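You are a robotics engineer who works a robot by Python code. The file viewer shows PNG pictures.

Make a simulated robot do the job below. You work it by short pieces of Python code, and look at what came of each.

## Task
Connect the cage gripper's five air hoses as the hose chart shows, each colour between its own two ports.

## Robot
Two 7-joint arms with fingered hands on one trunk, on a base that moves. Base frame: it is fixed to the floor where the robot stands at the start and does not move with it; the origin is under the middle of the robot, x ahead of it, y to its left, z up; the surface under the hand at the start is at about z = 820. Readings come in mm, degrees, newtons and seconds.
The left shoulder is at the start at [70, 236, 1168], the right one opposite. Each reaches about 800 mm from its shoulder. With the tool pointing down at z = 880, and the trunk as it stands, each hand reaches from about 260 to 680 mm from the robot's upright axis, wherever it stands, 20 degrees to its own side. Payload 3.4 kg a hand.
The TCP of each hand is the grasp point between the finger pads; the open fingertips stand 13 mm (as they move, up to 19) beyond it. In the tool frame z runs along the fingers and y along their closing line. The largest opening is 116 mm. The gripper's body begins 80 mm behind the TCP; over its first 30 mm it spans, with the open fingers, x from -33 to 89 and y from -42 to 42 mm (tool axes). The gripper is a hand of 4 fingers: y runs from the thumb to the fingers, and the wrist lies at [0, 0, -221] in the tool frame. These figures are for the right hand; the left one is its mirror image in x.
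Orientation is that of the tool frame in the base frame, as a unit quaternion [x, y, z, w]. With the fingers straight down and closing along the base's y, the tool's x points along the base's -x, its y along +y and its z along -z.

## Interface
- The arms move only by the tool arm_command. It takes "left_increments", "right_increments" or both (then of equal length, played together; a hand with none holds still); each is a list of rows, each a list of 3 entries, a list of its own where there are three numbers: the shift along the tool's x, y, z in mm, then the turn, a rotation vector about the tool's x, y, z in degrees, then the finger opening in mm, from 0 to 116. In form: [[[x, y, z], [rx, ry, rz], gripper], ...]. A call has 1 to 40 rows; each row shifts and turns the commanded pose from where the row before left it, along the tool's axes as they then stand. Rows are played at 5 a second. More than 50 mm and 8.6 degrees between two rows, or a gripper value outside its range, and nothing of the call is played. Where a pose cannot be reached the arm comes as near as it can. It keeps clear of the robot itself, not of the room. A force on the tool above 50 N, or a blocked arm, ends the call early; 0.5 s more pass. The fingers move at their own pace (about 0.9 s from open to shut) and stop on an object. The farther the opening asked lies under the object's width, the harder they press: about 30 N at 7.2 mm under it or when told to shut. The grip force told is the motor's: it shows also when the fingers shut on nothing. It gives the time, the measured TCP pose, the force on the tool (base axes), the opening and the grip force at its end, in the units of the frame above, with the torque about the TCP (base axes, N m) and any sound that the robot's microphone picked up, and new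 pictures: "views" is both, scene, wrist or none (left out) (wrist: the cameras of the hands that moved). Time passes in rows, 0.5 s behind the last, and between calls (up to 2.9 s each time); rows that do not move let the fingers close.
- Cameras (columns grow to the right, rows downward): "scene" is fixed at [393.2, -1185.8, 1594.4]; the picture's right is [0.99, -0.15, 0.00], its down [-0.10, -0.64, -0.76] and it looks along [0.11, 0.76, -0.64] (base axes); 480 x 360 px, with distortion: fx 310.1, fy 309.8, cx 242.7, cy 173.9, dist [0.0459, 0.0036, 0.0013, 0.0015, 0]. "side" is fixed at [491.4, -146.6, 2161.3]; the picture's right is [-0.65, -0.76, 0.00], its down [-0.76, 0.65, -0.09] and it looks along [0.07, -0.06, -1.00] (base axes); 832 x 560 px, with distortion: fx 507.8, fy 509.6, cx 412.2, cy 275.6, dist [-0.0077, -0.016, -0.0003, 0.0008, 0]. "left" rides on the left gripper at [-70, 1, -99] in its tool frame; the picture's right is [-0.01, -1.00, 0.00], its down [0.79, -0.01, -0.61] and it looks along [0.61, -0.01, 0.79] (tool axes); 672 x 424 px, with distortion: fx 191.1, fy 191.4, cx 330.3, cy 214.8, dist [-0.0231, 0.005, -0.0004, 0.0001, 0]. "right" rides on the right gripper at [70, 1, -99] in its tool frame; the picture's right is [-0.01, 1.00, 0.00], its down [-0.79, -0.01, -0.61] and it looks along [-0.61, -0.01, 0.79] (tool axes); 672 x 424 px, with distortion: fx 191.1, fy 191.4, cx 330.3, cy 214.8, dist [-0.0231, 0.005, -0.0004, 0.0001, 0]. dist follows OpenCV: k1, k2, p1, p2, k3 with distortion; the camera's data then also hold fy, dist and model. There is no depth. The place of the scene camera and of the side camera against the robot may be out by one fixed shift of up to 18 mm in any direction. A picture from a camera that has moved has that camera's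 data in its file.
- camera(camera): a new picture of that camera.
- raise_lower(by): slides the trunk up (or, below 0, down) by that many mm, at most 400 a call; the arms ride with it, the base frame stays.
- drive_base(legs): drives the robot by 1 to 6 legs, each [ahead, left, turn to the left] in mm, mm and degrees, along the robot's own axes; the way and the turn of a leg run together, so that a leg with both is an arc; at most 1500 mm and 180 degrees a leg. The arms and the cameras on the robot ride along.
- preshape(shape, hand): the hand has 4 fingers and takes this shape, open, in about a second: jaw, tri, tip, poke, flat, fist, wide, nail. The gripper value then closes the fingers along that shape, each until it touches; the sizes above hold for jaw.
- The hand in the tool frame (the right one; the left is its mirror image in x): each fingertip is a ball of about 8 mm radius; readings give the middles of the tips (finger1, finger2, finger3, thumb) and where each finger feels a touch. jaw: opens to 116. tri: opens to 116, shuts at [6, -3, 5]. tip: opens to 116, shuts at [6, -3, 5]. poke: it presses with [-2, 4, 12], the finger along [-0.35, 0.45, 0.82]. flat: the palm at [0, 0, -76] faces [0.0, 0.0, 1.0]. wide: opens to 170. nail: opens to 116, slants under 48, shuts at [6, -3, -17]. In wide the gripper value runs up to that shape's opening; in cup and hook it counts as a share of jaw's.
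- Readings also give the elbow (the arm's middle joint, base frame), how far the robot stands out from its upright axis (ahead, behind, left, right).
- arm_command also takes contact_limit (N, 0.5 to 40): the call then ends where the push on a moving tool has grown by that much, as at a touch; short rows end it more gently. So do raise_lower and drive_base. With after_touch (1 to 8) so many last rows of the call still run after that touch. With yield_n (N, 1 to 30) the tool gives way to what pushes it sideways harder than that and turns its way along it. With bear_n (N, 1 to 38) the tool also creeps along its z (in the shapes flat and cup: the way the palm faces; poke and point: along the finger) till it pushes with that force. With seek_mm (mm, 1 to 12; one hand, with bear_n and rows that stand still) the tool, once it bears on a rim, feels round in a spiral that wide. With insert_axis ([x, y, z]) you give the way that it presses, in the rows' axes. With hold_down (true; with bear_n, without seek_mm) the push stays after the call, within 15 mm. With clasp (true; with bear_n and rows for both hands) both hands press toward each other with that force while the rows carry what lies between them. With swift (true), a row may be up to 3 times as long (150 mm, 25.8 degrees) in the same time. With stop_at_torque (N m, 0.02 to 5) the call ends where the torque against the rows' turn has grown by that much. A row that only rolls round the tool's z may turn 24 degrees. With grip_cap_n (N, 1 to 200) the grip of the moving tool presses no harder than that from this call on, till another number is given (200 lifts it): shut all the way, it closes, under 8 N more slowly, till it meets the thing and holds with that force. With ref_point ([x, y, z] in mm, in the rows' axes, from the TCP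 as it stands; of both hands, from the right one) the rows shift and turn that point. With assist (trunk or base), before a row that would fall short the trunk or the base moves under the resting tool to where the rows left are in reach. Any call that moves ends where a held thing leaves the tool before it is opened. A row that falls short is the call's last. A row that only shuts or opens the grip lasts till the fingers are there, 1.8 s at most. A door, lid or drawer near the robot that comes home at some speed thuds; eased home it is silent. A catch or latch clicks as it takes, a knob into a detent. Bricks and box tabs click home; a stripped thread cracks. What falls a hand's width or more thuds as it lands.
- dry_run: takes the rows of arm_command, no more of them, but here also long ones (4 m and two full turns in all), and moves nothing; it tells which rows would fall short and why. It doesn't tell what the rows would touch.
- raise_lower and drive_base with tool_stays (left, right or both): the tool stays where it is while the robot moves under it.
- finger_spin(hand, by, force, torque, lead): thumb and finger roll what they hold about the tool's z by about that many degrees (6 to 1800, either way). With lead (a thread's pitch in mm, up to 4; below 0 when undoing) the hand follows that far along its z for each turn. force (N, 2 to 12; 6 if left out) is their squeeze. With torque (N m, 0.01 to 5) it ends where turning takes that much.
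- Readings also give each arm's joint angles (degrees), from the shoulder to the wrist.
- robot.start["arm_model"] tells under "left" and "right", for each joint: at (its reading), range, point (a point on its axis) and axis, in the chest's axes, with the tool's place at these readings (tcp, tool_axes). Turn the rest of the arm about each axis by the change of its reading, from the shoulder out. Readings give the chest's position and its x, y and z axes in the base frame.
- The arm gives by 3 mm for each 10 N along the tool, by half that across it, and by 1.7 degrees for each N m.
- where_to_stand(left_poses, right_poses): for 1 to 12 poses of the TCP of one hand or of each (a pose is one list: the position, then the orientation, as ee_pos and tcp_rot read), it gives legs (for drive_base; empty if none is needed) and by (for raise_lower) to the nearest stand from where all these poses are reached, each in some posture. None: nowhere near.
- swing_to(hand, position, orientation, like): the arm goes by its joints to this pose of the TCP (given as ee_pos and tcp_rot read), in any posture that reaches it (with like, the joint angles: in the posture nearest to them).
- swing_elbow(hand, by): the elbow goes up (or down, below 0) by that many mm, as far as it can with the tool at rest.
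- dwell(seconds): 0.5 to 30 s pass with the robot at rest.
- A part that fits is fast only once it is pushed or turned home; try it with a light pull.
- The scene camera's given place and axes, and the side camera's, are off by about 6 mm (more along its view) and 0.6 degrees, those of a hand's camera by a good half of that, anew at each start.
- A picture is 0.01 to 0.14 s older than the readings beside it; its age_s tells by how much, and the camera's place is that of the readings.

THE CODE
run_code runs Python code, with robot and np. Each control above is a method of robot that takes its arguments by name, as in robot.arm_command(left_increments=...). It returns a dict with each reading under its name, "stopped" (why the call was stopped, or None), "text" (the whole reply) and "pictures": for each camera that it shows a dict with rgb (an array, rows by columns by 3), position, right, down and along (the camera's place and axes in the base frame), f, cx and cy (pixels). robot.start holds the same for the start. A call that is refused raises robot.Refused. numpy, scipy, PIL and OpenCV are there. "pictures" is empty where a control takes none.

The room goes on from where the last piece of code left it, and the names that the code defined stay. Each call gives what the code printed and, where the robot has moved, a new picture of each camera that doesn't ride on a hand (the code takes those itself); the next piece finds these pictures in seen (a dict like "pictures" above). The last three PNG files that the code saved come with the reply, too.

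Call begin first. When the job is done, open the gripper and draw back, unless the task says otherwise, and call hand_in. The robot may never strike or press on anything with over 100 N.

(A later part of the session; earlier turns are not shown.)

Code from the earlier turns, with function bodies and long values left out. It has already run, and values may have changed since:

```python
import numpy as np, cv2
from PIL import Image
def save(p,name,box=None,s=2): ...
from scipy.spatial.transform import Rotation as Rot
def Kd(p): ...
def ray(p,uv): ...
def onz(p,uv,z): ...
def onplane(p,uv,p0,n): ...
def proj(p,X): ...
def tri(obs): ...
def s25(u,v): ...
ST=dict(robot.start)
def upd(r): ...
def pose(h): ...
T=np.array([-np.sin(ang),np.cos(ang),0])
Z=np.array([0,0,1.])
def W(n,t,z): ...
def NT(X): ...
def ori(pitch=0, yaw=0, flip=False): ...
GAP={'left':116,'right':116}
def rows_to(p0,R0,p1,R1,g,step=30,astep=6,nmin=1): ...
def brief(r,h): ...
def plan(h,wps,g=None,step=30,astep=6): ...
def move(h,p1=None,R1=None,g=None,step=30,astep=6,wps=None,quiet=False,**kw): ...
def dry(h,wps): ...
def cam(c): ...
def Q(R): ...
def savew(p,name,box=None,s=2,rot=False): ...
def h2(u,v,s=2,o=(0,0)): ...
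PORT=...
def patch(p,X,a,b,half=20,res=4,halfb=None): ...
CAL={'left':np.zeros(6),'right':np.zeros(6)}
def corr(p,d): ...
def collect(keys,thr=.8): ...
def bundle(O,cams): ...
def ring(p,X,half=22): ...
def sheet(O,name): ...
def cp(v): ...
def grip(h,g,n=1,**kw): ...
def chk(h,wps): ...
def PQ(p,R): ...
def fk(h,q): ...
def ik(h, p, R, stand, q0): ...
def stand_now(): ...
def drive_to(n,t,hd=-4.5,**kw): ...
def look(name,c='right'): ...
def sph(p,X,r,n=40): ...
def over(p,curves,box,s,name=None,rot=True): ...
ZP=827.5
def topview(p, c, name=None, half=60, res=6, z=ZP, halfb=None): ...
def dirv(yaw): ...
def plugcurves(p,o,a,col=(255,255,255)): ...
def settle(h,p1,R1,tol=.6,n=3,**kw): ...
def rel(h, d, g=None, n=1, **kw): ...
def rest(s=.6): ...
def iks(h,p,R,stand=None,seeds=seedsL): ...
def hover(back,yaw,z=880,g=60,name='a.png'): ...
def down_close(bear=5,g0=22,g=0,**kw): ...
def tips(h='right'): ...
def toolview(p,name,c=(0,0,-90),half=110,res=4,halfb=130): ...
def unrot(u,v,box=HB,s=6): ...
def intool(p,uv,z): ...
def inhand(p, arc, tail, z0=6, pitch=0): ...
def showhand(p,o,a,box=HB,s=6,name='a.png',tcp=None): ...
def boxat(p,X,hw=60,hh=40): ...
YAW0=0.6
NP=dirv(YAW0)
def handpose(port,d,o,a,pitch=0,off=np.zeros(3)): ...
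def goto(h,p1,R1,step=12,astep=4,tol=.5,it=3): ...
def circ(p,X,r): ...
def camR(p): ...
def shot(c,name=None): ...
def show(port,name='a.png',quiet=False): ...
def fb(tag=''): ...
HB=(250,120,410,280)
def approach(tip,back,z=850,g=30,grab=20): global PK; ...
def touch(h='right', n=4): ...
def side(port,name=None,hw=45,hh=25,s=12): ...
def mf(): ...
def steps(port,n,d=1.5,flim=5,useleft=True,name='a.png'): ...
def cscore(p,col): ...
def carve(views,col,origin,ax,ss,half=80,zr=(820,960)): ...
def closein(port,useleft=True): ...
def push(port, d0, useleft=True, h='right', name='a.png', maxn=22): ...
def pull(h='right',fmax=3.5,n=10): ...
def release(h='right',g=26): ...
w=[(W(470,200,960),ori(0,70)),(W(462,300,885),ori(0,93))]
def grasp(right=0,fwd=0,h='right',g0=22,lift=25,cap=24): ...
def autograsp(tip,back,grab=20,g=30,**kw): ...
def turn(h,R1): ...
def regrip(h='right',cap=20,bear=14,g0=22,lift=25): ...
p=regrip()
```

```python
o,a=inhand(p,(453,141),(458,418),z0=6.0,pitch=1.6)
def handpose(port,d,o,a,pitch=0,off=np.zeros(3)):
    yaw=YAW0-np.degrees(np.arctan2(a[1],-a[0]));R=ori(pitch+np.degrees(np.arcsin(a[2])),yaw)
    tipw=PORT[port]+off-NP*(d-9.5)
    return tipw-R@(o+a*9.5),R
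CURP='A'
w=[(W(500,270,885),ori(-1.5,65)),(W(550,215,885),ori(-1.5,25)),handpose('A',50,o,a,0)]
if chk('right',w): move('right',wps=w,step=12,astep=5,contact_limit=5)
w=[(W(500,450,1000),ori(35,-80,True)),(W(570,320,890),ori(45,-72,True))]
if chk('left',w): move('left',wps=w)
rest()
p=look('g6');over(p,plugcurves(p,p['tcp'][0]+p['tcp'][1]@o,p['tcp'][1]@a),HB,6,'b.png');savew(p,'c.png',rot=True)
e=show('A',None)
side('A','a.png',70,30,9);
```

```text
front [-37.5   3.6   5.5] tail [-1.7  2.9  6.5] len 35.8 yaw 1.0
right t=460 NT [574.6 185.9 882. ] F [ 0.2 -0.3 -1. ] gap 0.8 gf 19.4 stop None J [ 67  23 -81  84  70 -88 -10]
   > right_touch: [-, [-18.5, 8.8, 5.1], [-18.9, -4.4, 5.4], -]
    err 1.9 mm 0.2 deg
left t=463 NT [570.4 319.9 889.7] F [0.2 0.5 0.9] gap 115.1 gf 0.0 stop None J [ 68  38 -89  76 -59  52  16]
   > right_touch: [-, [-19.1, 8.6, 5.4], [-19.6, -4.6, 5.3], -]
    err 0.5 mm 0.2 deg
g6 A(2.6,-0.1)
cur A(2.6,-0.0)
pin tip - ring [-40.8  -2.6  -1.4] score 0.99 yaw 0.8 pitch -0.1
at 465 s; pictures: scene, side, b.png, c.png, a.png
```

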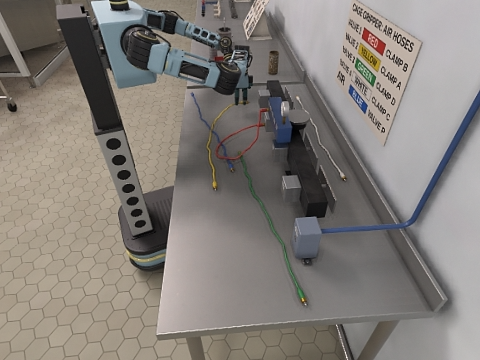

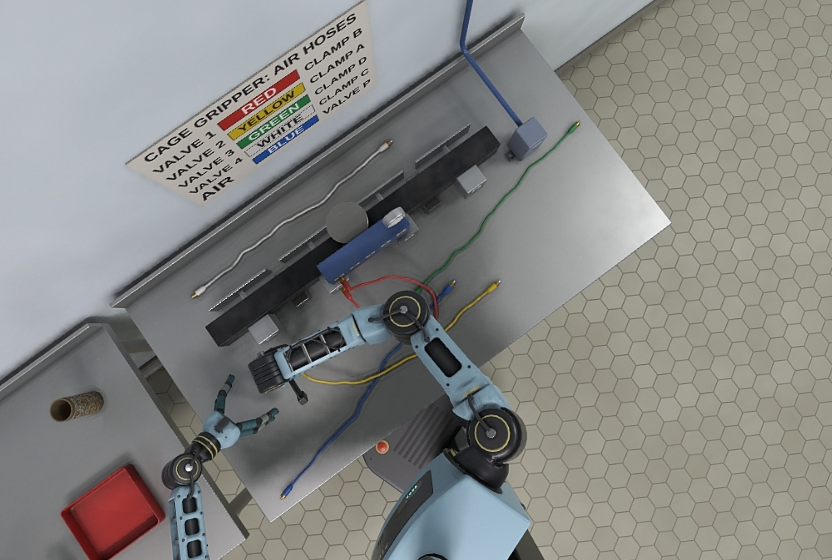

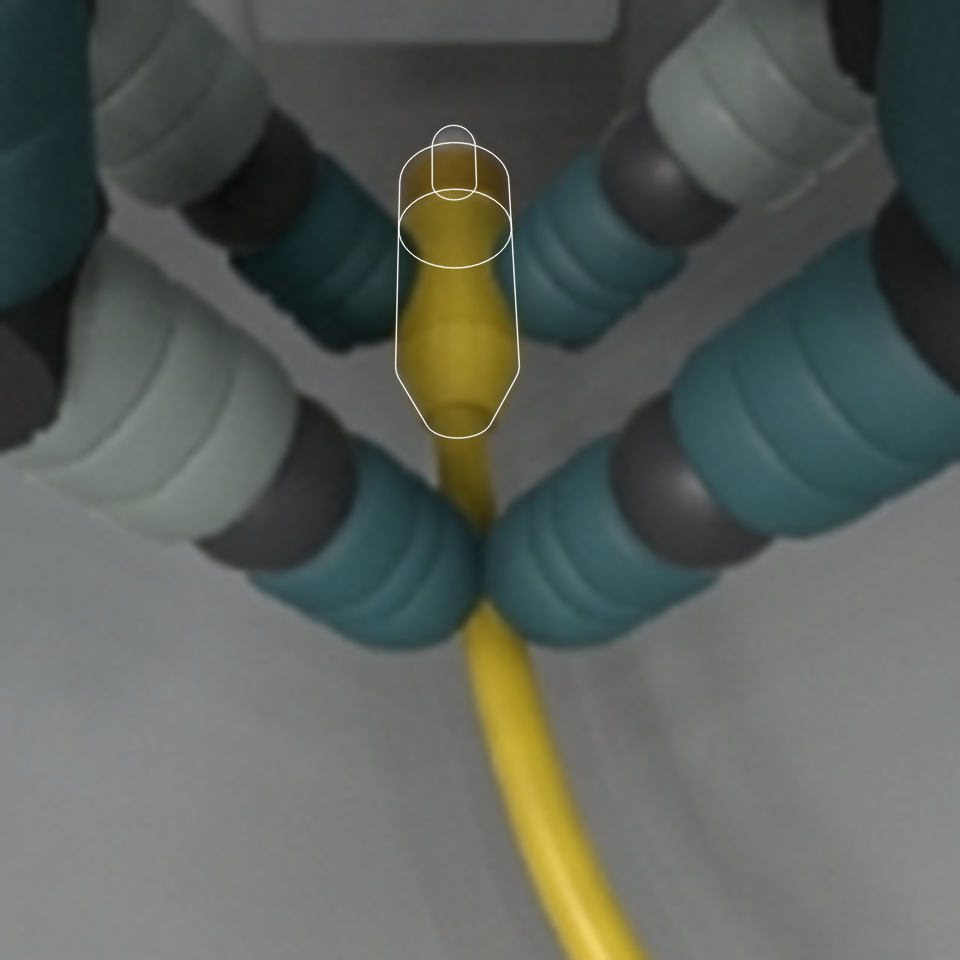

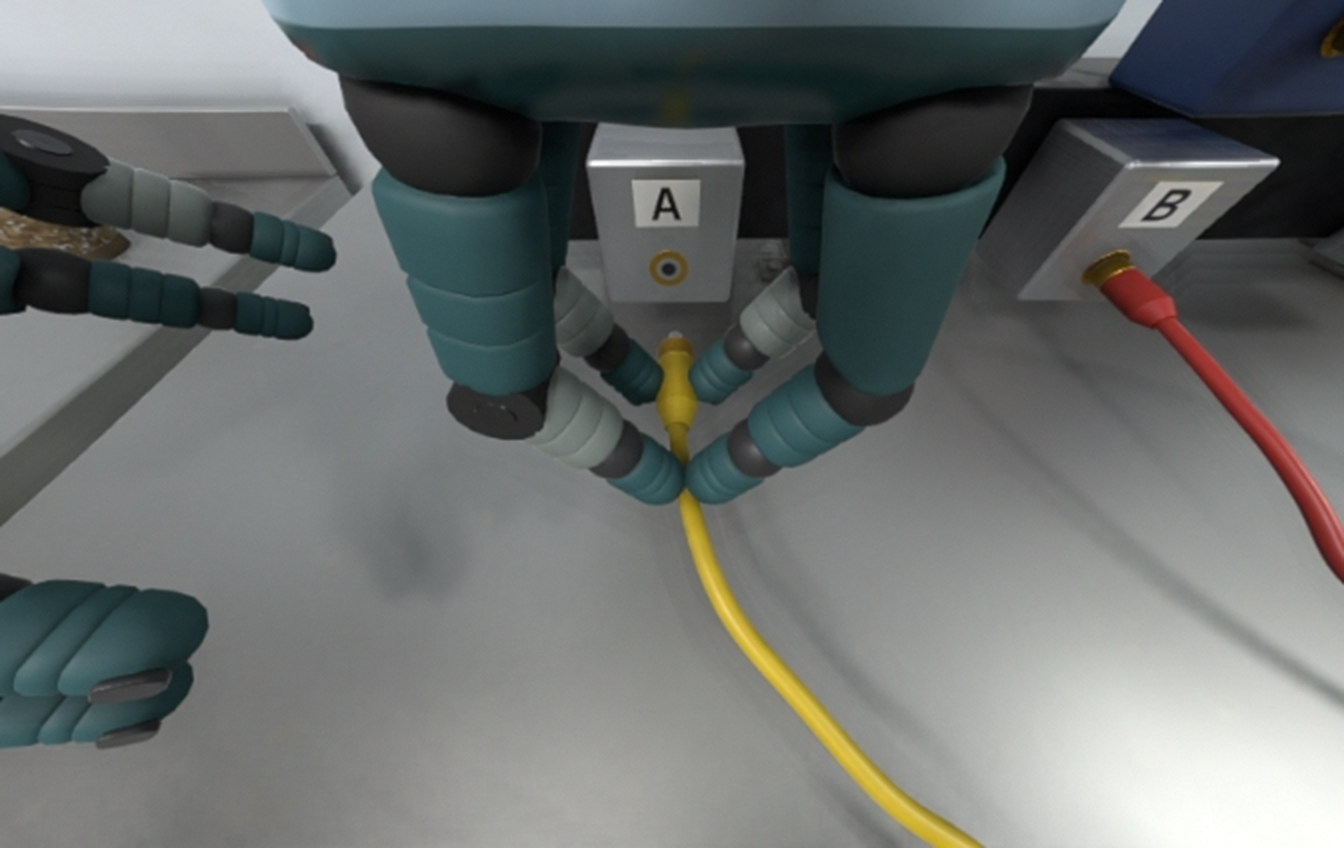

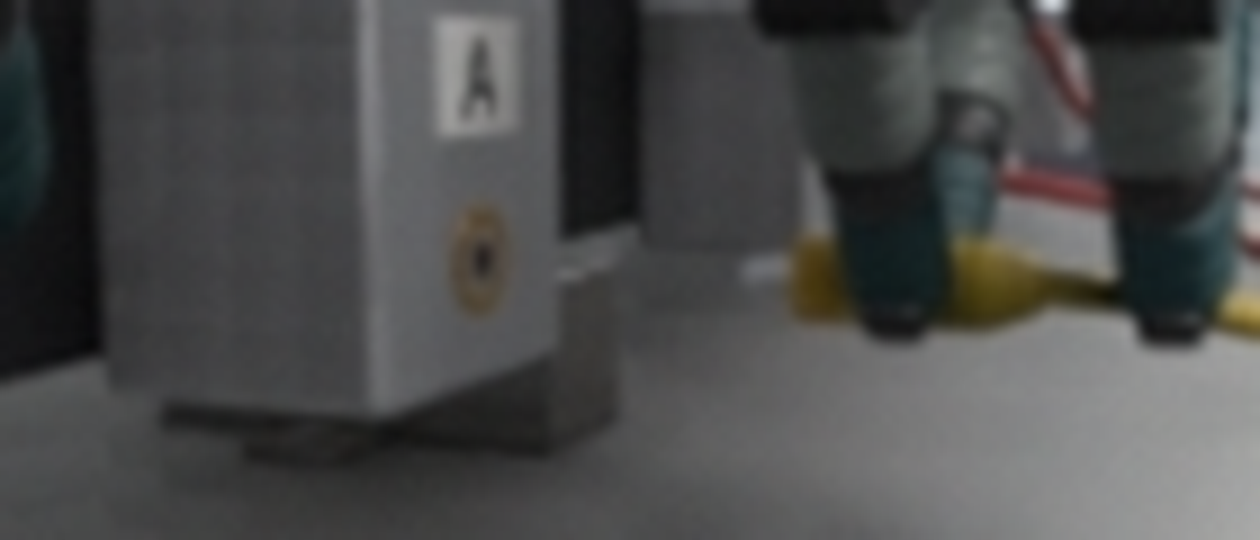

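```python
PORT['A']=PORT['A']+T*2
e=closein('A')
```

```text
cur A(0.6,-0.0)
pin tip - ring [-40.8  -2.6  -1.4] score 0.99 yaw 0.8 pitch -0.1
cur A(0.4,1.1)
pin tip - ring [-20.8  -0.4  -0.7] score 0.99 yaw 0.8 pitch -0.0
cur A(0.3,0.1)
pin tip - ring [-13.4  -0.4  -0.2] score 0.99 yaw 0.8 pitch -0.1
F [-0.3 -0.1 -0.5]
cur 
pin tip - ring [-4.3 -0.1  1.5] score 0.69 yaw 0.8 pitch -0.1
at 472 s; pictures: scene, side, b.png, a.png
```

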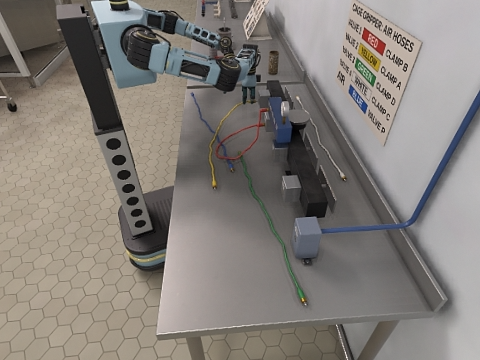

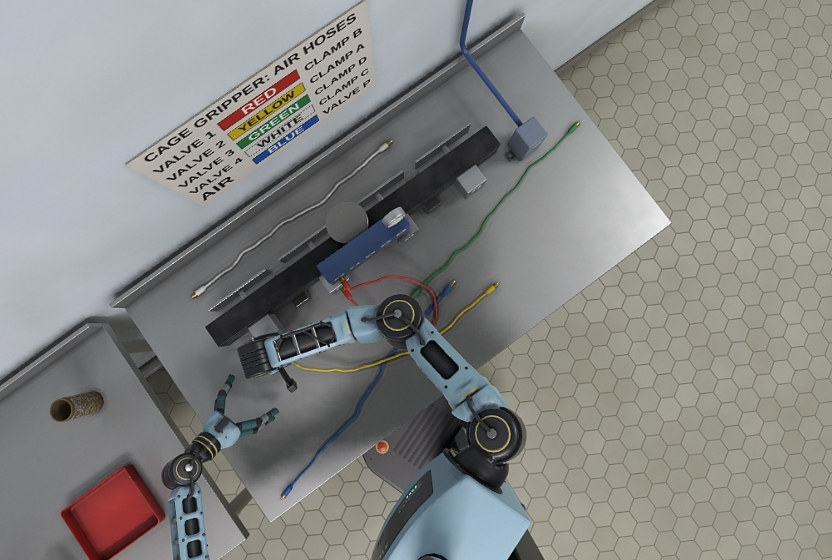

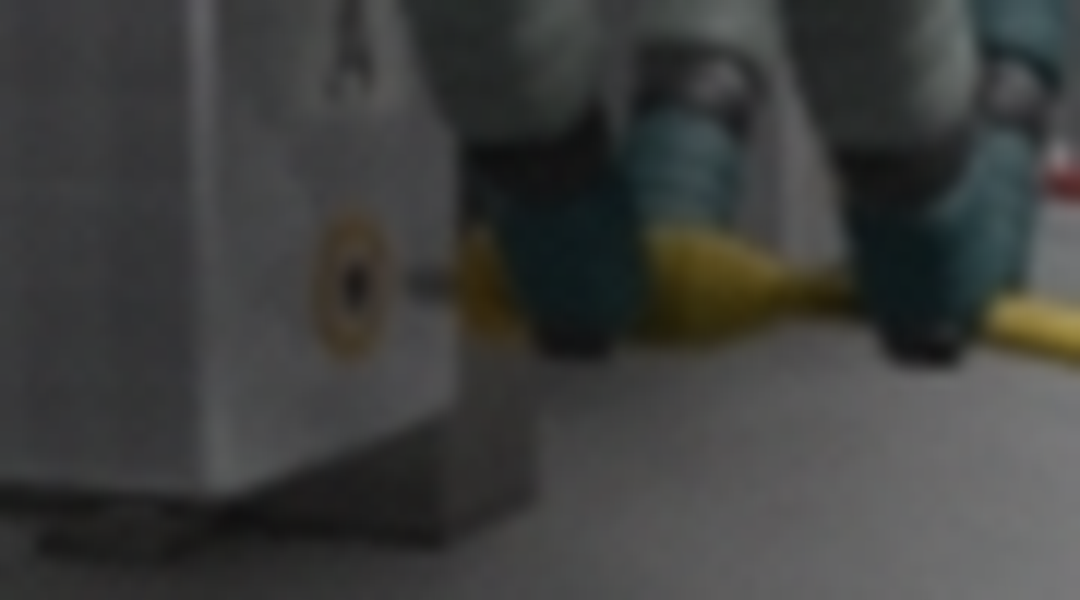

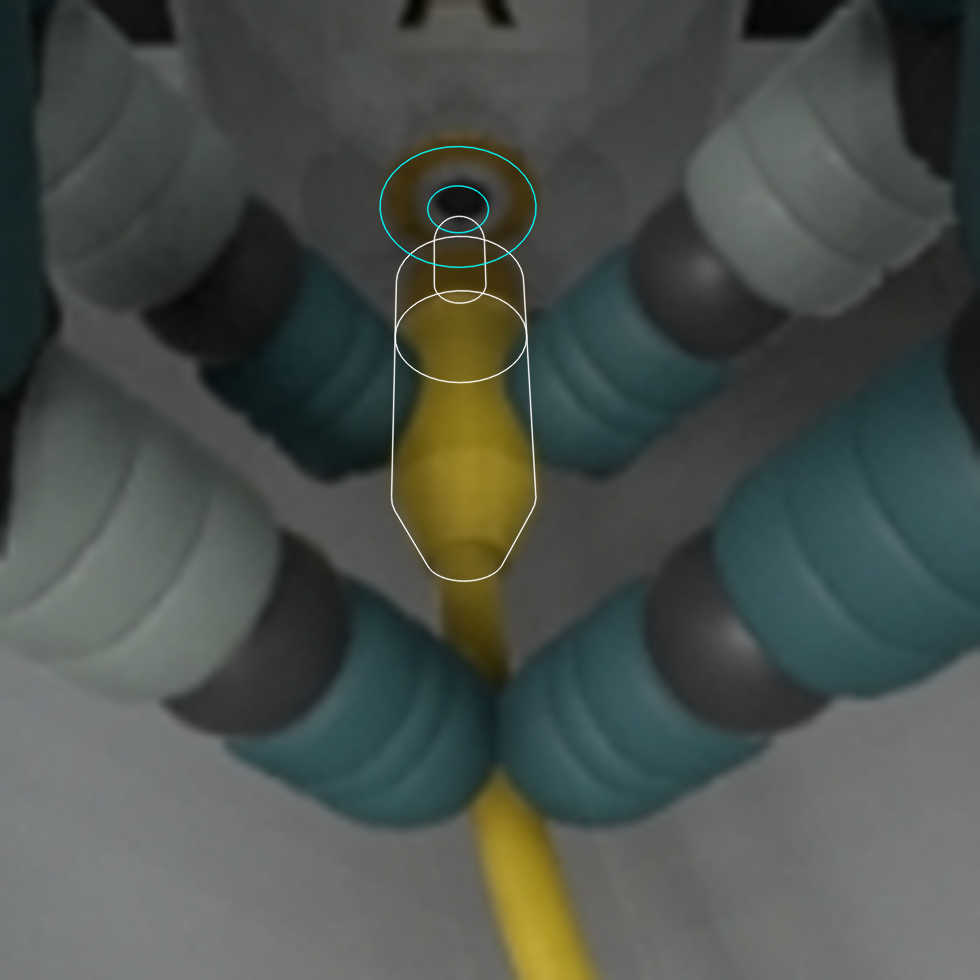

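```python
def push(port,d0,useleft=True,h='right',name='a.png',maxn=22):
    ims=[];snap=False;d=d0;ref=shot(h)['rgb'][205:240,320:342].astype(float)
    for i in range(maxn):
        s=2.0 if d<-2.5 else 1.3
        r=rel(h,NP*s,n=1);d+=s;t=r['text'];r=rest(.5);t+='\n'+r['text'];F=NT(r.get(h+'_mean force',r[h+'_wrist_force']))
        heard=[l for l in t.split('\n') if l.startswith('heard')];snap|=any('snap' in l for l in heard)
        p=shot(h);cur=p['rgb'][205:240,320:342].astype(float);cc=np.corrcoef((cur/cur.sum(2,keepdims=True).clip(1)).ravel(),(ref/ref.sum(2,keepdims=True).clip(1)).ravel())[0,1]
        print('%.1f'%d,F,'Tq',np.round(NT(r[h+'_torque']),2).tolist(),'same %.2f'%cc,heard)
        if i%2==1 or snap: ims.append(over(p,[],(290,185,370,265),4))
        if snap and (F[0]<-11 or d>16.5) and not heard: break
        if not snap and (-F[0]>max(2.5,min(14,1.3*d+4)) or np.hypot(F[1],F[2])>4.5 or cc<.8 or d>16): print('STOP');break
    ims.append(over(p,[],(290,185,370,265),4));ims=ims[-8:];ims+=[ims[0]*0]*(-len(ims)%4)
    im=np.vstack([np.hstack(ims[i:i+4]) for i in range(0,len(ims),4)])
    Image.fromarray((255*(im/255.)**.7).astype(np.uint8)).save(name);tips(h)
    return snap,d,F
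rel('right',-Z*.9)
snap,d,F=push('A',-5.5)
side('A','b.png');
```

```text
-3.5 [-0.  -0.2 -0.2] Tq [0.01, 0.0, -0.01] same 1.00 []
-1.5 [ 0.2  0.3 -0.4] Tq [-0.0, 0.01, 0.01] same 1.00 []
-0.2 [-0.1 -0.3  0.1] Tq [-0.01, -0.04, 0.04] same 1.00 []
1.1 [ 0.1  0.2 -0.4] Tq [0.01, 0.01, 0.02] same 1.00 []
2.4 [-1.3  0.8  0.5] Tq [0.0, -0.03, 0.02] same 1.00 []
3.7 [-2.8  0.1 -0.1] Tq [-0.02, 0.01, 0.03] same 1.00 []
5.0 [-3.8 -0.2  0. ] Tq [0.0, -0.01, 0.04] same 1.00 []
6.3 [-5.3  0.5  0.8] Tq [-0.01, 0.01, 0.04] same 1.00 []
7.6 [-6.9  0.3  0.8] Tq [-0.0, 0.02, 0.03] same 1.00 []
8.9 [-8.  -0.2  0.7] Tq [-0.01, -0.0, 0.06] same 1.00 []
10.2 [-9.3 -0.1  1.3] Tq [0.03, 0.03, 0.0] same 1.00 []
11.5 [-11.6  -0.6   0.8] Tq [-0.01, 0.03, 0.03] same 1.00 []
12.8 [-8.4 -0.2  1.1] Tq [-0.01, -0.0, 0.07] same 1.00 ['heard: snap']
14.1 [-9.4 -0.   1.7] Tq [-0.01, 0.02, 0.02] same 1.00 []
15.4 [-10.6  -0.7   1.4] Tq [0.01, 0.0, 0.02] same 1.00 []
16.7 [-13.1  -1.1   1.1] Tq [0.02, 0.02, 0.03] same 1.00 []
   tips [[19.1, 7.4, 4.9], [-18.5, 13.6, 3.6], [-19.5, -9.2, 3.9], [17.8, -8.2, 5.6]] touch ['right_touch: [-, [-19.1, 9.3, 5.3], [-19.8, -4.1, 5.9], -]']
at 493 s; pictures: scene, side, a.png, b.png
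```

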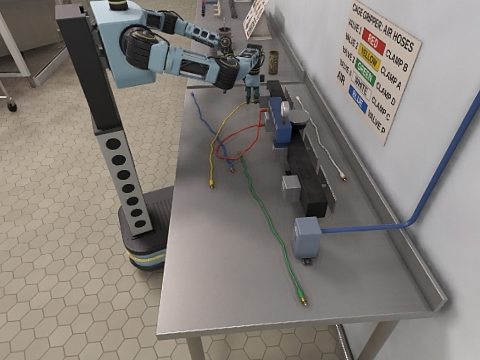

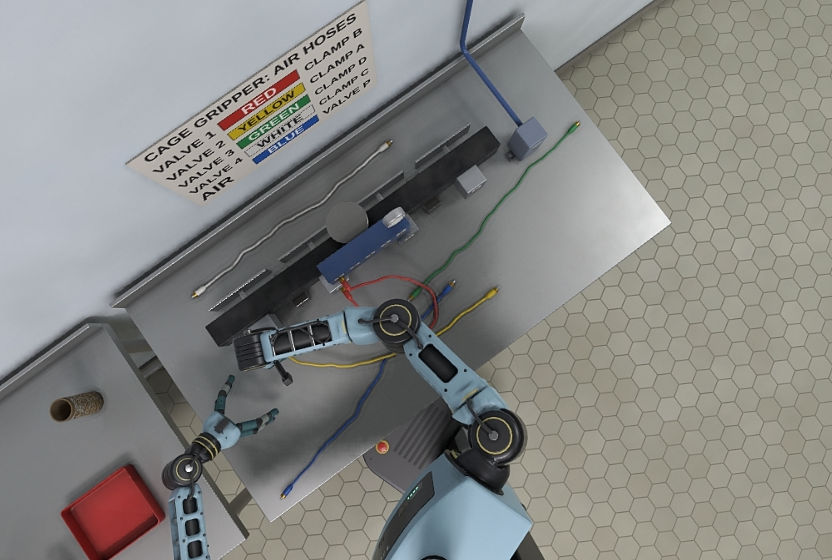

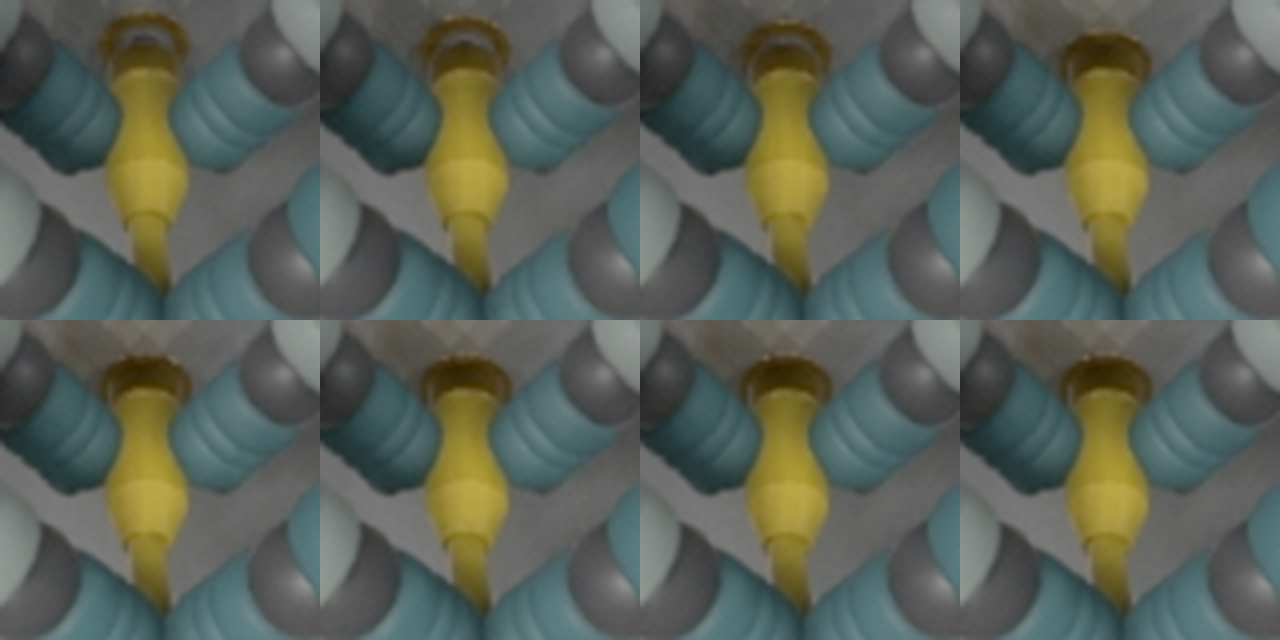

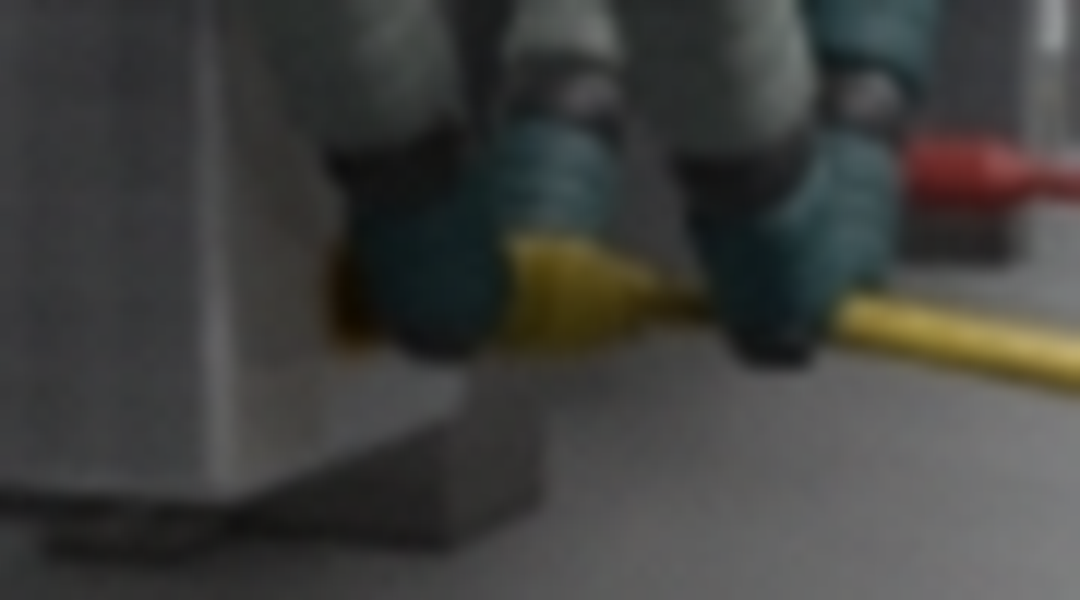

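```python
pull(n=7);release()
move('right',W(530,150,1000),ori(0,0),g=60,quiet=True)
side('A','b.png')
b=NT(onz(seen['side'],(489,291),ZP));print(b)
w=[(W(480,-100,1000),ori(0,-40)),(W(440,-290,900),ori(0,-80))]
if chk('right',w): move('right',wps=w)
rest();p=look('hv');topview(p,W(440,-300,0),'a.png',70,6);
```

```text
pull [-9.6 -1.1  1.3]; pull [-6.7 -0.3  1.4]; pull [-1.8  0.3  1. ]; pull [-0.3 -0.3  1.5]; pull [2.9 0.3 2. ]; pull [5.6 2.  1.7]; 
released F [-0.3  0.1  0.1]
None
[ 445.8 -313.   827.5]
right hand would fall short: row 7 (row 7: joint 4 at its end (1 is at the shoulder); short by 22.0 mm and 4.0 degrees; another posture of the arm reaches the last pose; with assist the robot looks for a place from which the rows are in reach)
right fingertips at the last pose, as now bent (base frame): [[450.0, -302.0, 895.0], [454.0, -340.0, 895.0], [378.0, -347.0, 895.0], [375.0, -310.0, 895.0]]
hv C(-0.5,-0.7) 3(1.4,-0.3) 4(-0.0,-0.5) P(-0.1,-0.4)
at 506 s; pictures: scene, side, b.png, a.png
```

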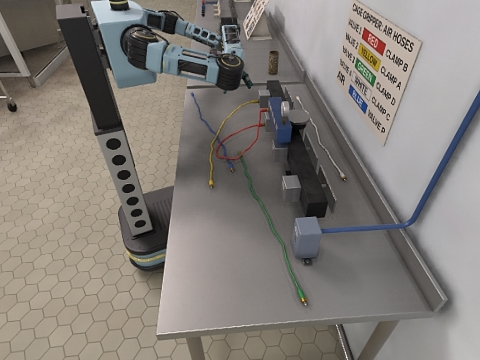

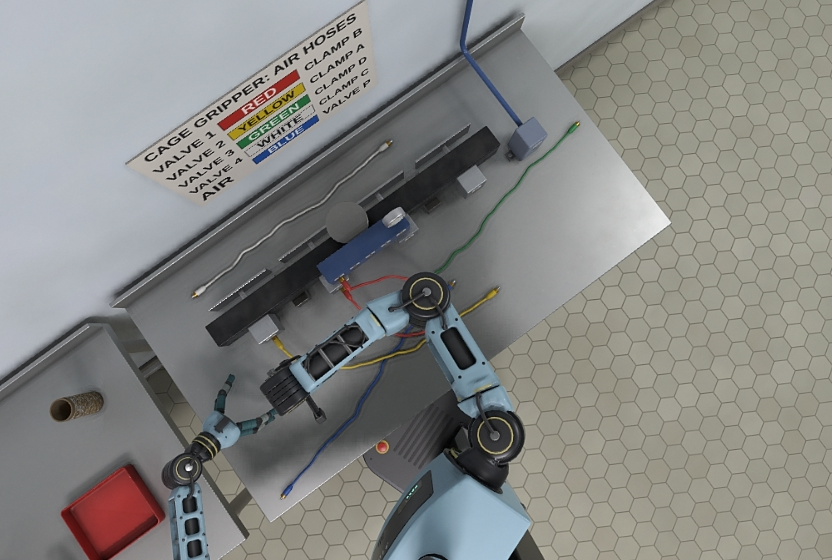

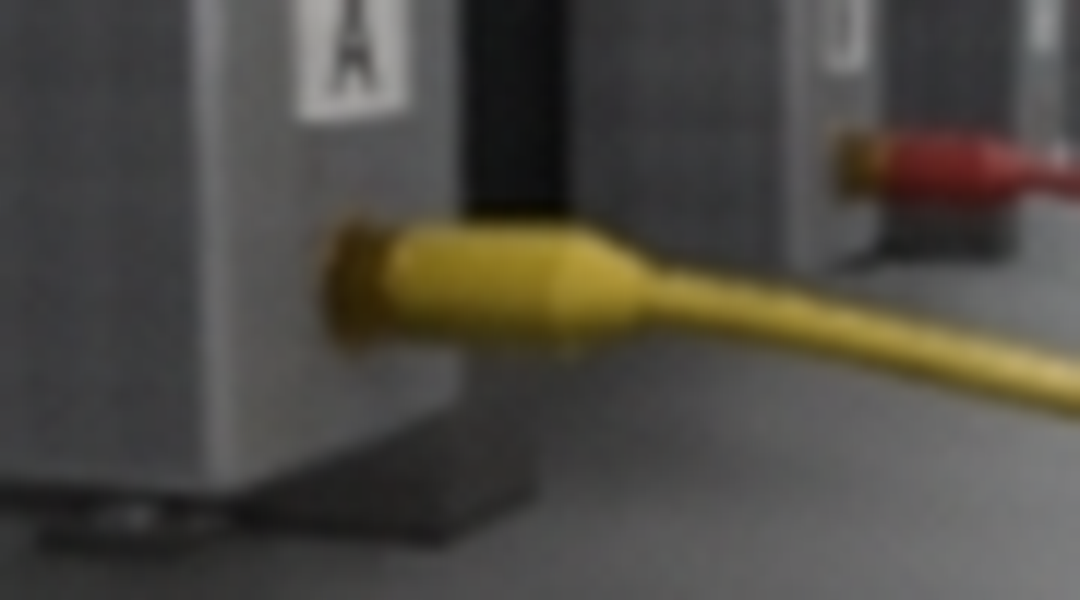

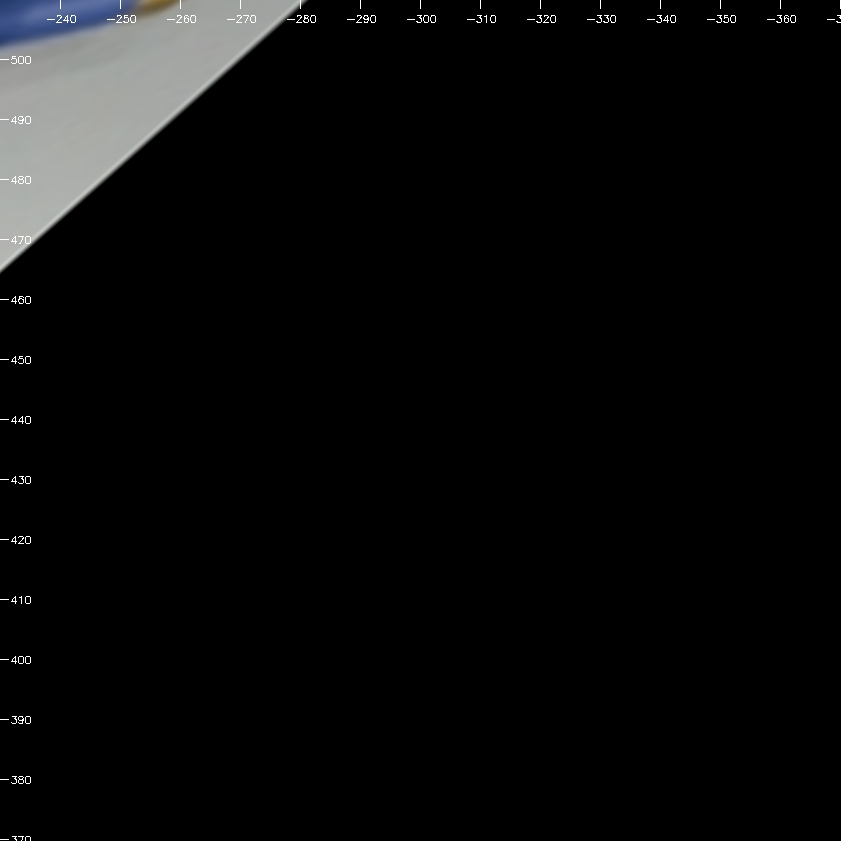

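```python
w=[(W(520,380,1000),ori(35,-75,True)),(W(430,450,1060),ori(25,-70,True))]
if chk('left',w): move('left',wps=w)
move('right',W(520,80,1060),ori(0,0),quiet=True)
drive_to(80,30,-4.5);brief(ST,'left');brief(ST,'right')
w=[(W(470,-220,1000),ori(0,-50)),(W(440,-300,900),ori(0,-80))]
if chk('right',w): move('right',wps=w)
rest();p=look('hv');topview(p,W(440,-310,0),'a.png',70,6);
```

```text
left t=509 NT [ 430.5  450.6 1058.5] F [0.2 0.2 1.1] gap 115.1 gf 0.0 stop None J [ 92  73 -86 110 -68  80  37]
    err 1.7 mm 0.1 deg
base [83.3 27.7  0. ] -4.8 None
left t=512 NT [ 515.6  268.3 1058.1] F [ 0.2 -0.5 -0.7] gap 115.1 gf 0.0 stop None J [ 93  73 -87 110 -68  80  37]
right t=512 NT [ 478.7 -107.5 1058.4] F [ 0.3  0.8 -0.2] gap 59.3 gf 0.0 stop None J [  82   47  -72  120   92 -103    2]
right t=515 NT [ 439.6 -302.2  900.8] F [-0.   0.4 -0.1] gap 59.3 gf 0.2 stop None J [ 59  85 -79 125  76 -75  31]
    err 2.4 mm 0.4 deg
hv
at 516 s; pictures: scene, side, a.png
```

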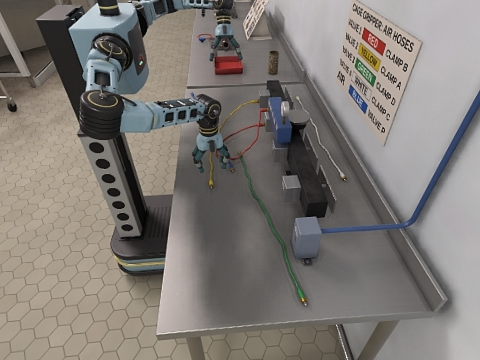

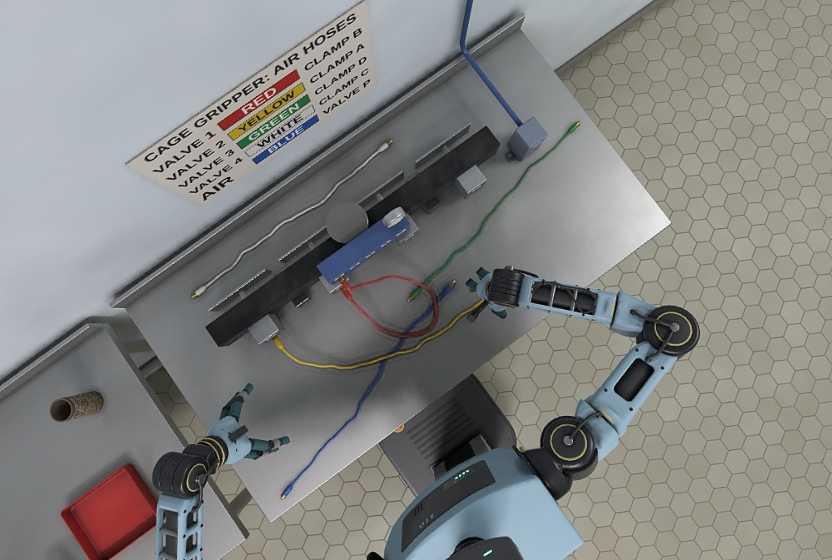

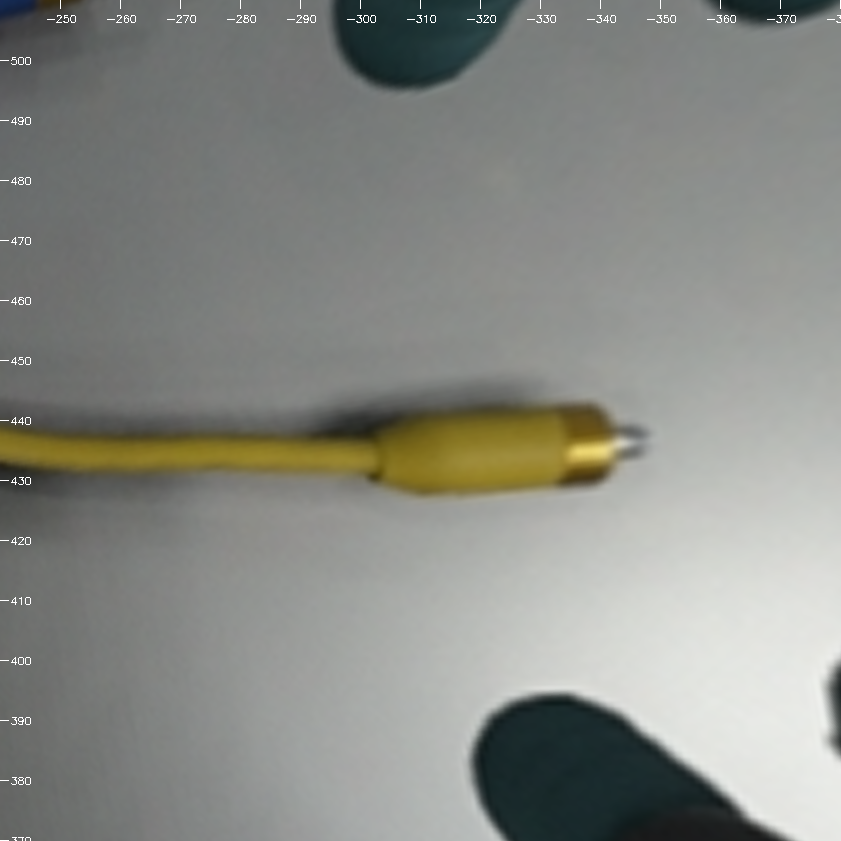

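```python
def approach(tip,back,z=850,g=30,grab=20,pitch=-1.5):
    global PK
    tip=np.array(tip,float);back=np.array(back,float);d=tip-back;yaw=np.degrees(np.arctan2(d[1],d[0]))
    a_=dirv(yaw);o_=W(*((tip+back)/2),ZP)+a_*13.0
    PK=dict(o=o_,a=a_,yaw=yaw,tcp=o_-a_*(grab+19))
    t=PK['tcp'].copy();t[2]=z;print('yaw %.1f len %.1f'%(yaw,np.linalg.norm(d)))
    move('right',t,ori(pitch,yaw),g=g,step=15,astep=5,quiet=True);rest(.5)
    p=look('g2');over(p,plugcurves(p,PK['o'],PK['a']),HB,6,'a.png');return p
def autograsp(tip,back,grab=20,g=30,g0=20,pitch=-1.5,**kw):
    p=approach(tip,back,g=g,grab=grab,pitch=pitch);tp,tR=p['tcp'];d=PK['tcp']-tp;d[2]=0;print('offset',NT(d))
    rel('right',d-Z*8,n=3);r=rel('right',-Z*7,n=3,contact_limit=4);r=grip('right',g0,3)
    return regrip(g0=g0,**kw)
p=autograsp((436.7,-348),(434,-303))
```

```text
yaw -86.6 len 45.1
g2 D(-0.6,0.3)
offset [ 0.7 -0.3  0. ]
right t=523 NT [ 434.3 -299.4  833.2] F [-1.3 -2.5 13.6] gap 20.2 gf 0.0 stop None J [ 52  80 -83 118  69 -66  40]
   > right_touch: [-, [-21.1, 19.0, 13.5], [-21.2, -20.2, 13.6], -]
   tips [[19.0, 9.1, 6.0], [-19.2, 11.0, 5.0], [-19.1, -14.1, 5.4], [17.6, -7.8, 5.6]] touch ['right_touch: [[13.6, 10.8, 15.4], [-19.7, 7.0, 7.9], [-19.5, -9.4, 5.9], [15.9, -8.1, 15.5]]']
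right t=527 NT [ 434.3 -297.5  834.4] F [-0.8 -0.7 13.2] gap 0.6 gf 20.1 stop None J [ 52  80 -83 118  70 -66  39]
   > right_touch: [[14.3, 10.2, 14.1], [-19.4, 6.3, 6.6], [-19.1, -8.1, 5.8], [15.8, -8.9, 14.6]]
z0 at front tips 6.3 pitch -1.0
  touch [[nan, nan, nan], [-17.9, 5.9, 6.1], [-18.6, -8.2, 6.0], [nan, nan, nan]] tips [[19.3, 8.7, 4.6], [-18.6, 9.9, 5.1], [-19.5, -13.3, 4.5], [18.5, -8.0, 4.7]] gap 0.4 19.7
g5 D(0.0,0.1)
at 530 s; pictures: scene, side, a.png, b.png
```

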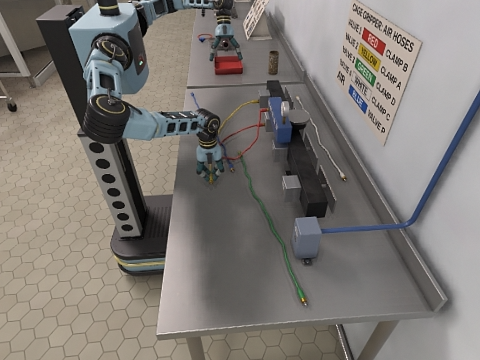

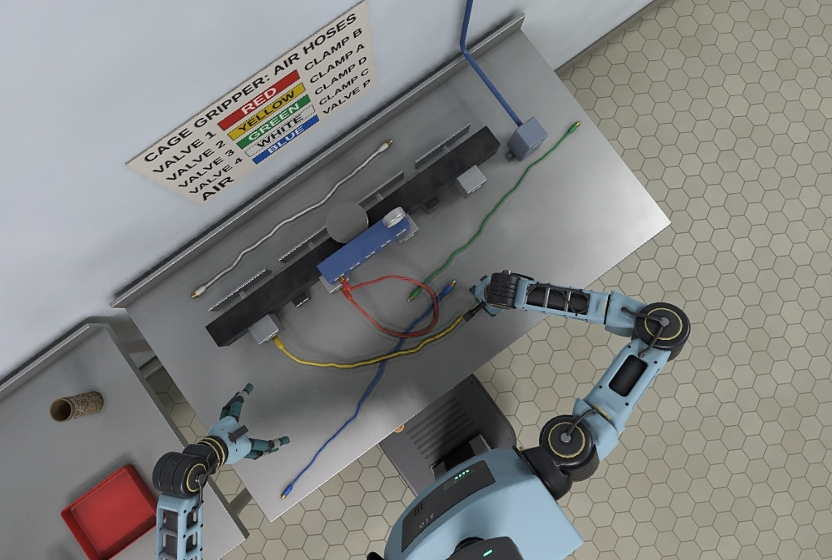

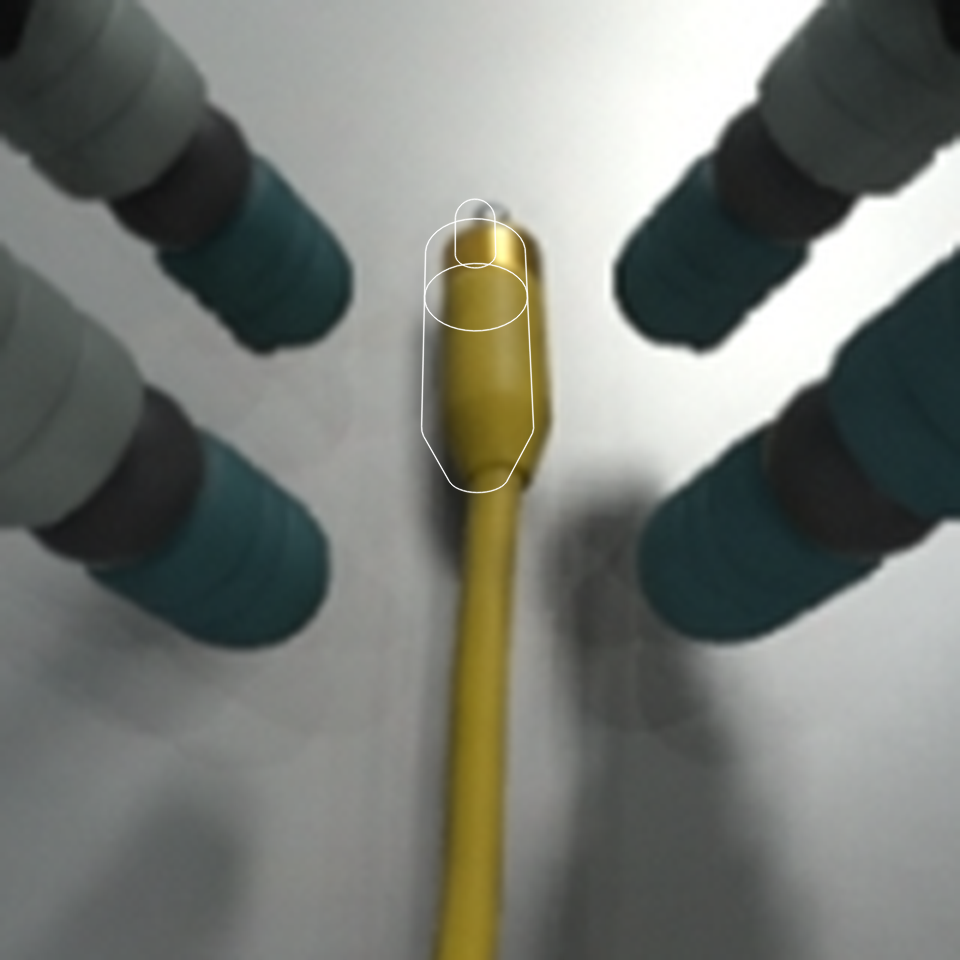

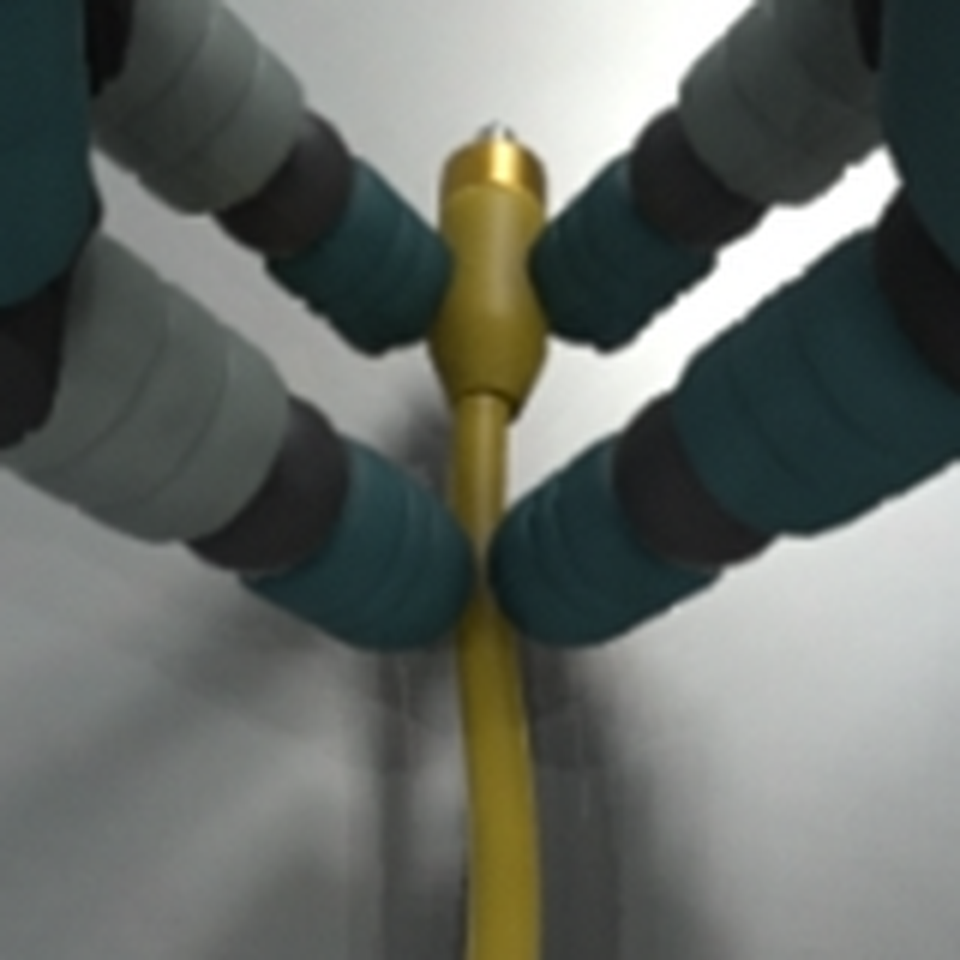

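```python
o,a=inhand(p,(494,139),(487,410),z0=6.3,pitch=1.0)
CURP='2'
w=[(W(450,-280,950),ori(-1,-70)),(W(510,-170,980),ori(-1,-30)),(W(560,-90,975),ori(-1,0)),handpose('2',55,o,a,0)]
if chk('right',w): move('right',wps=w,step=12,astep=5,contact_limit=5)
w=[(W(565,70,985),ori(42,-72,True))]
if chk('left',w): move('left',wps=w)
rest()
p=look('g6');over(p,plugcurves(p,p['tcp'][0]+p['tcp'][1]@o,p['tcp'][1]@a),HB,6,'b.png');savew(p,'c.png',rot=True)
e=show('2',None)
side('2','a.png',70,30,9);
```

```text
front [-38.4  -1.5   6. ] tail [-2.8 -0.2  6.6] len 35.6 yaw -2.0
right t=545 NT [580.1 -75.8 964.9] F [-0.6  0.8  0. ] gap 0.3 gf 20.1 stop None J [ 74  30 -77  90  77 -95 -35]
   > right_touch: [-, [-17.8, 4.2, 6.3], [-18.9, -8.2, 5.5], -]
    err 2.7 mm 0.4 deg
left t=547 NT [565.1  69.5 983.9] F [0.1 0.8 1.4] gap 115.1 gf 0.0 stop None J [ 83  49 -96 109 -86  41  72]
   > right_touch: [-, [-17.9, 5.2, 6.1], [-19.1, -7.7, 5.9], -]
    err 1.2 mm 0.6 deg
g6 D(4.8,1.8) C(1.6,1.0) 2(1.7,1.5) 3(2.2,1.1)
cur D(4.9,2.0) C(1.6,1.0) 2(1.7,1.5) 3(2.2,1.1)
pin tip - ring [-46.1  -0.4   0.3] score 0.96 yaw 0.4 pitch 0.2
at 548 s; pictures: scene, side, b.png, c.png, a.png
```

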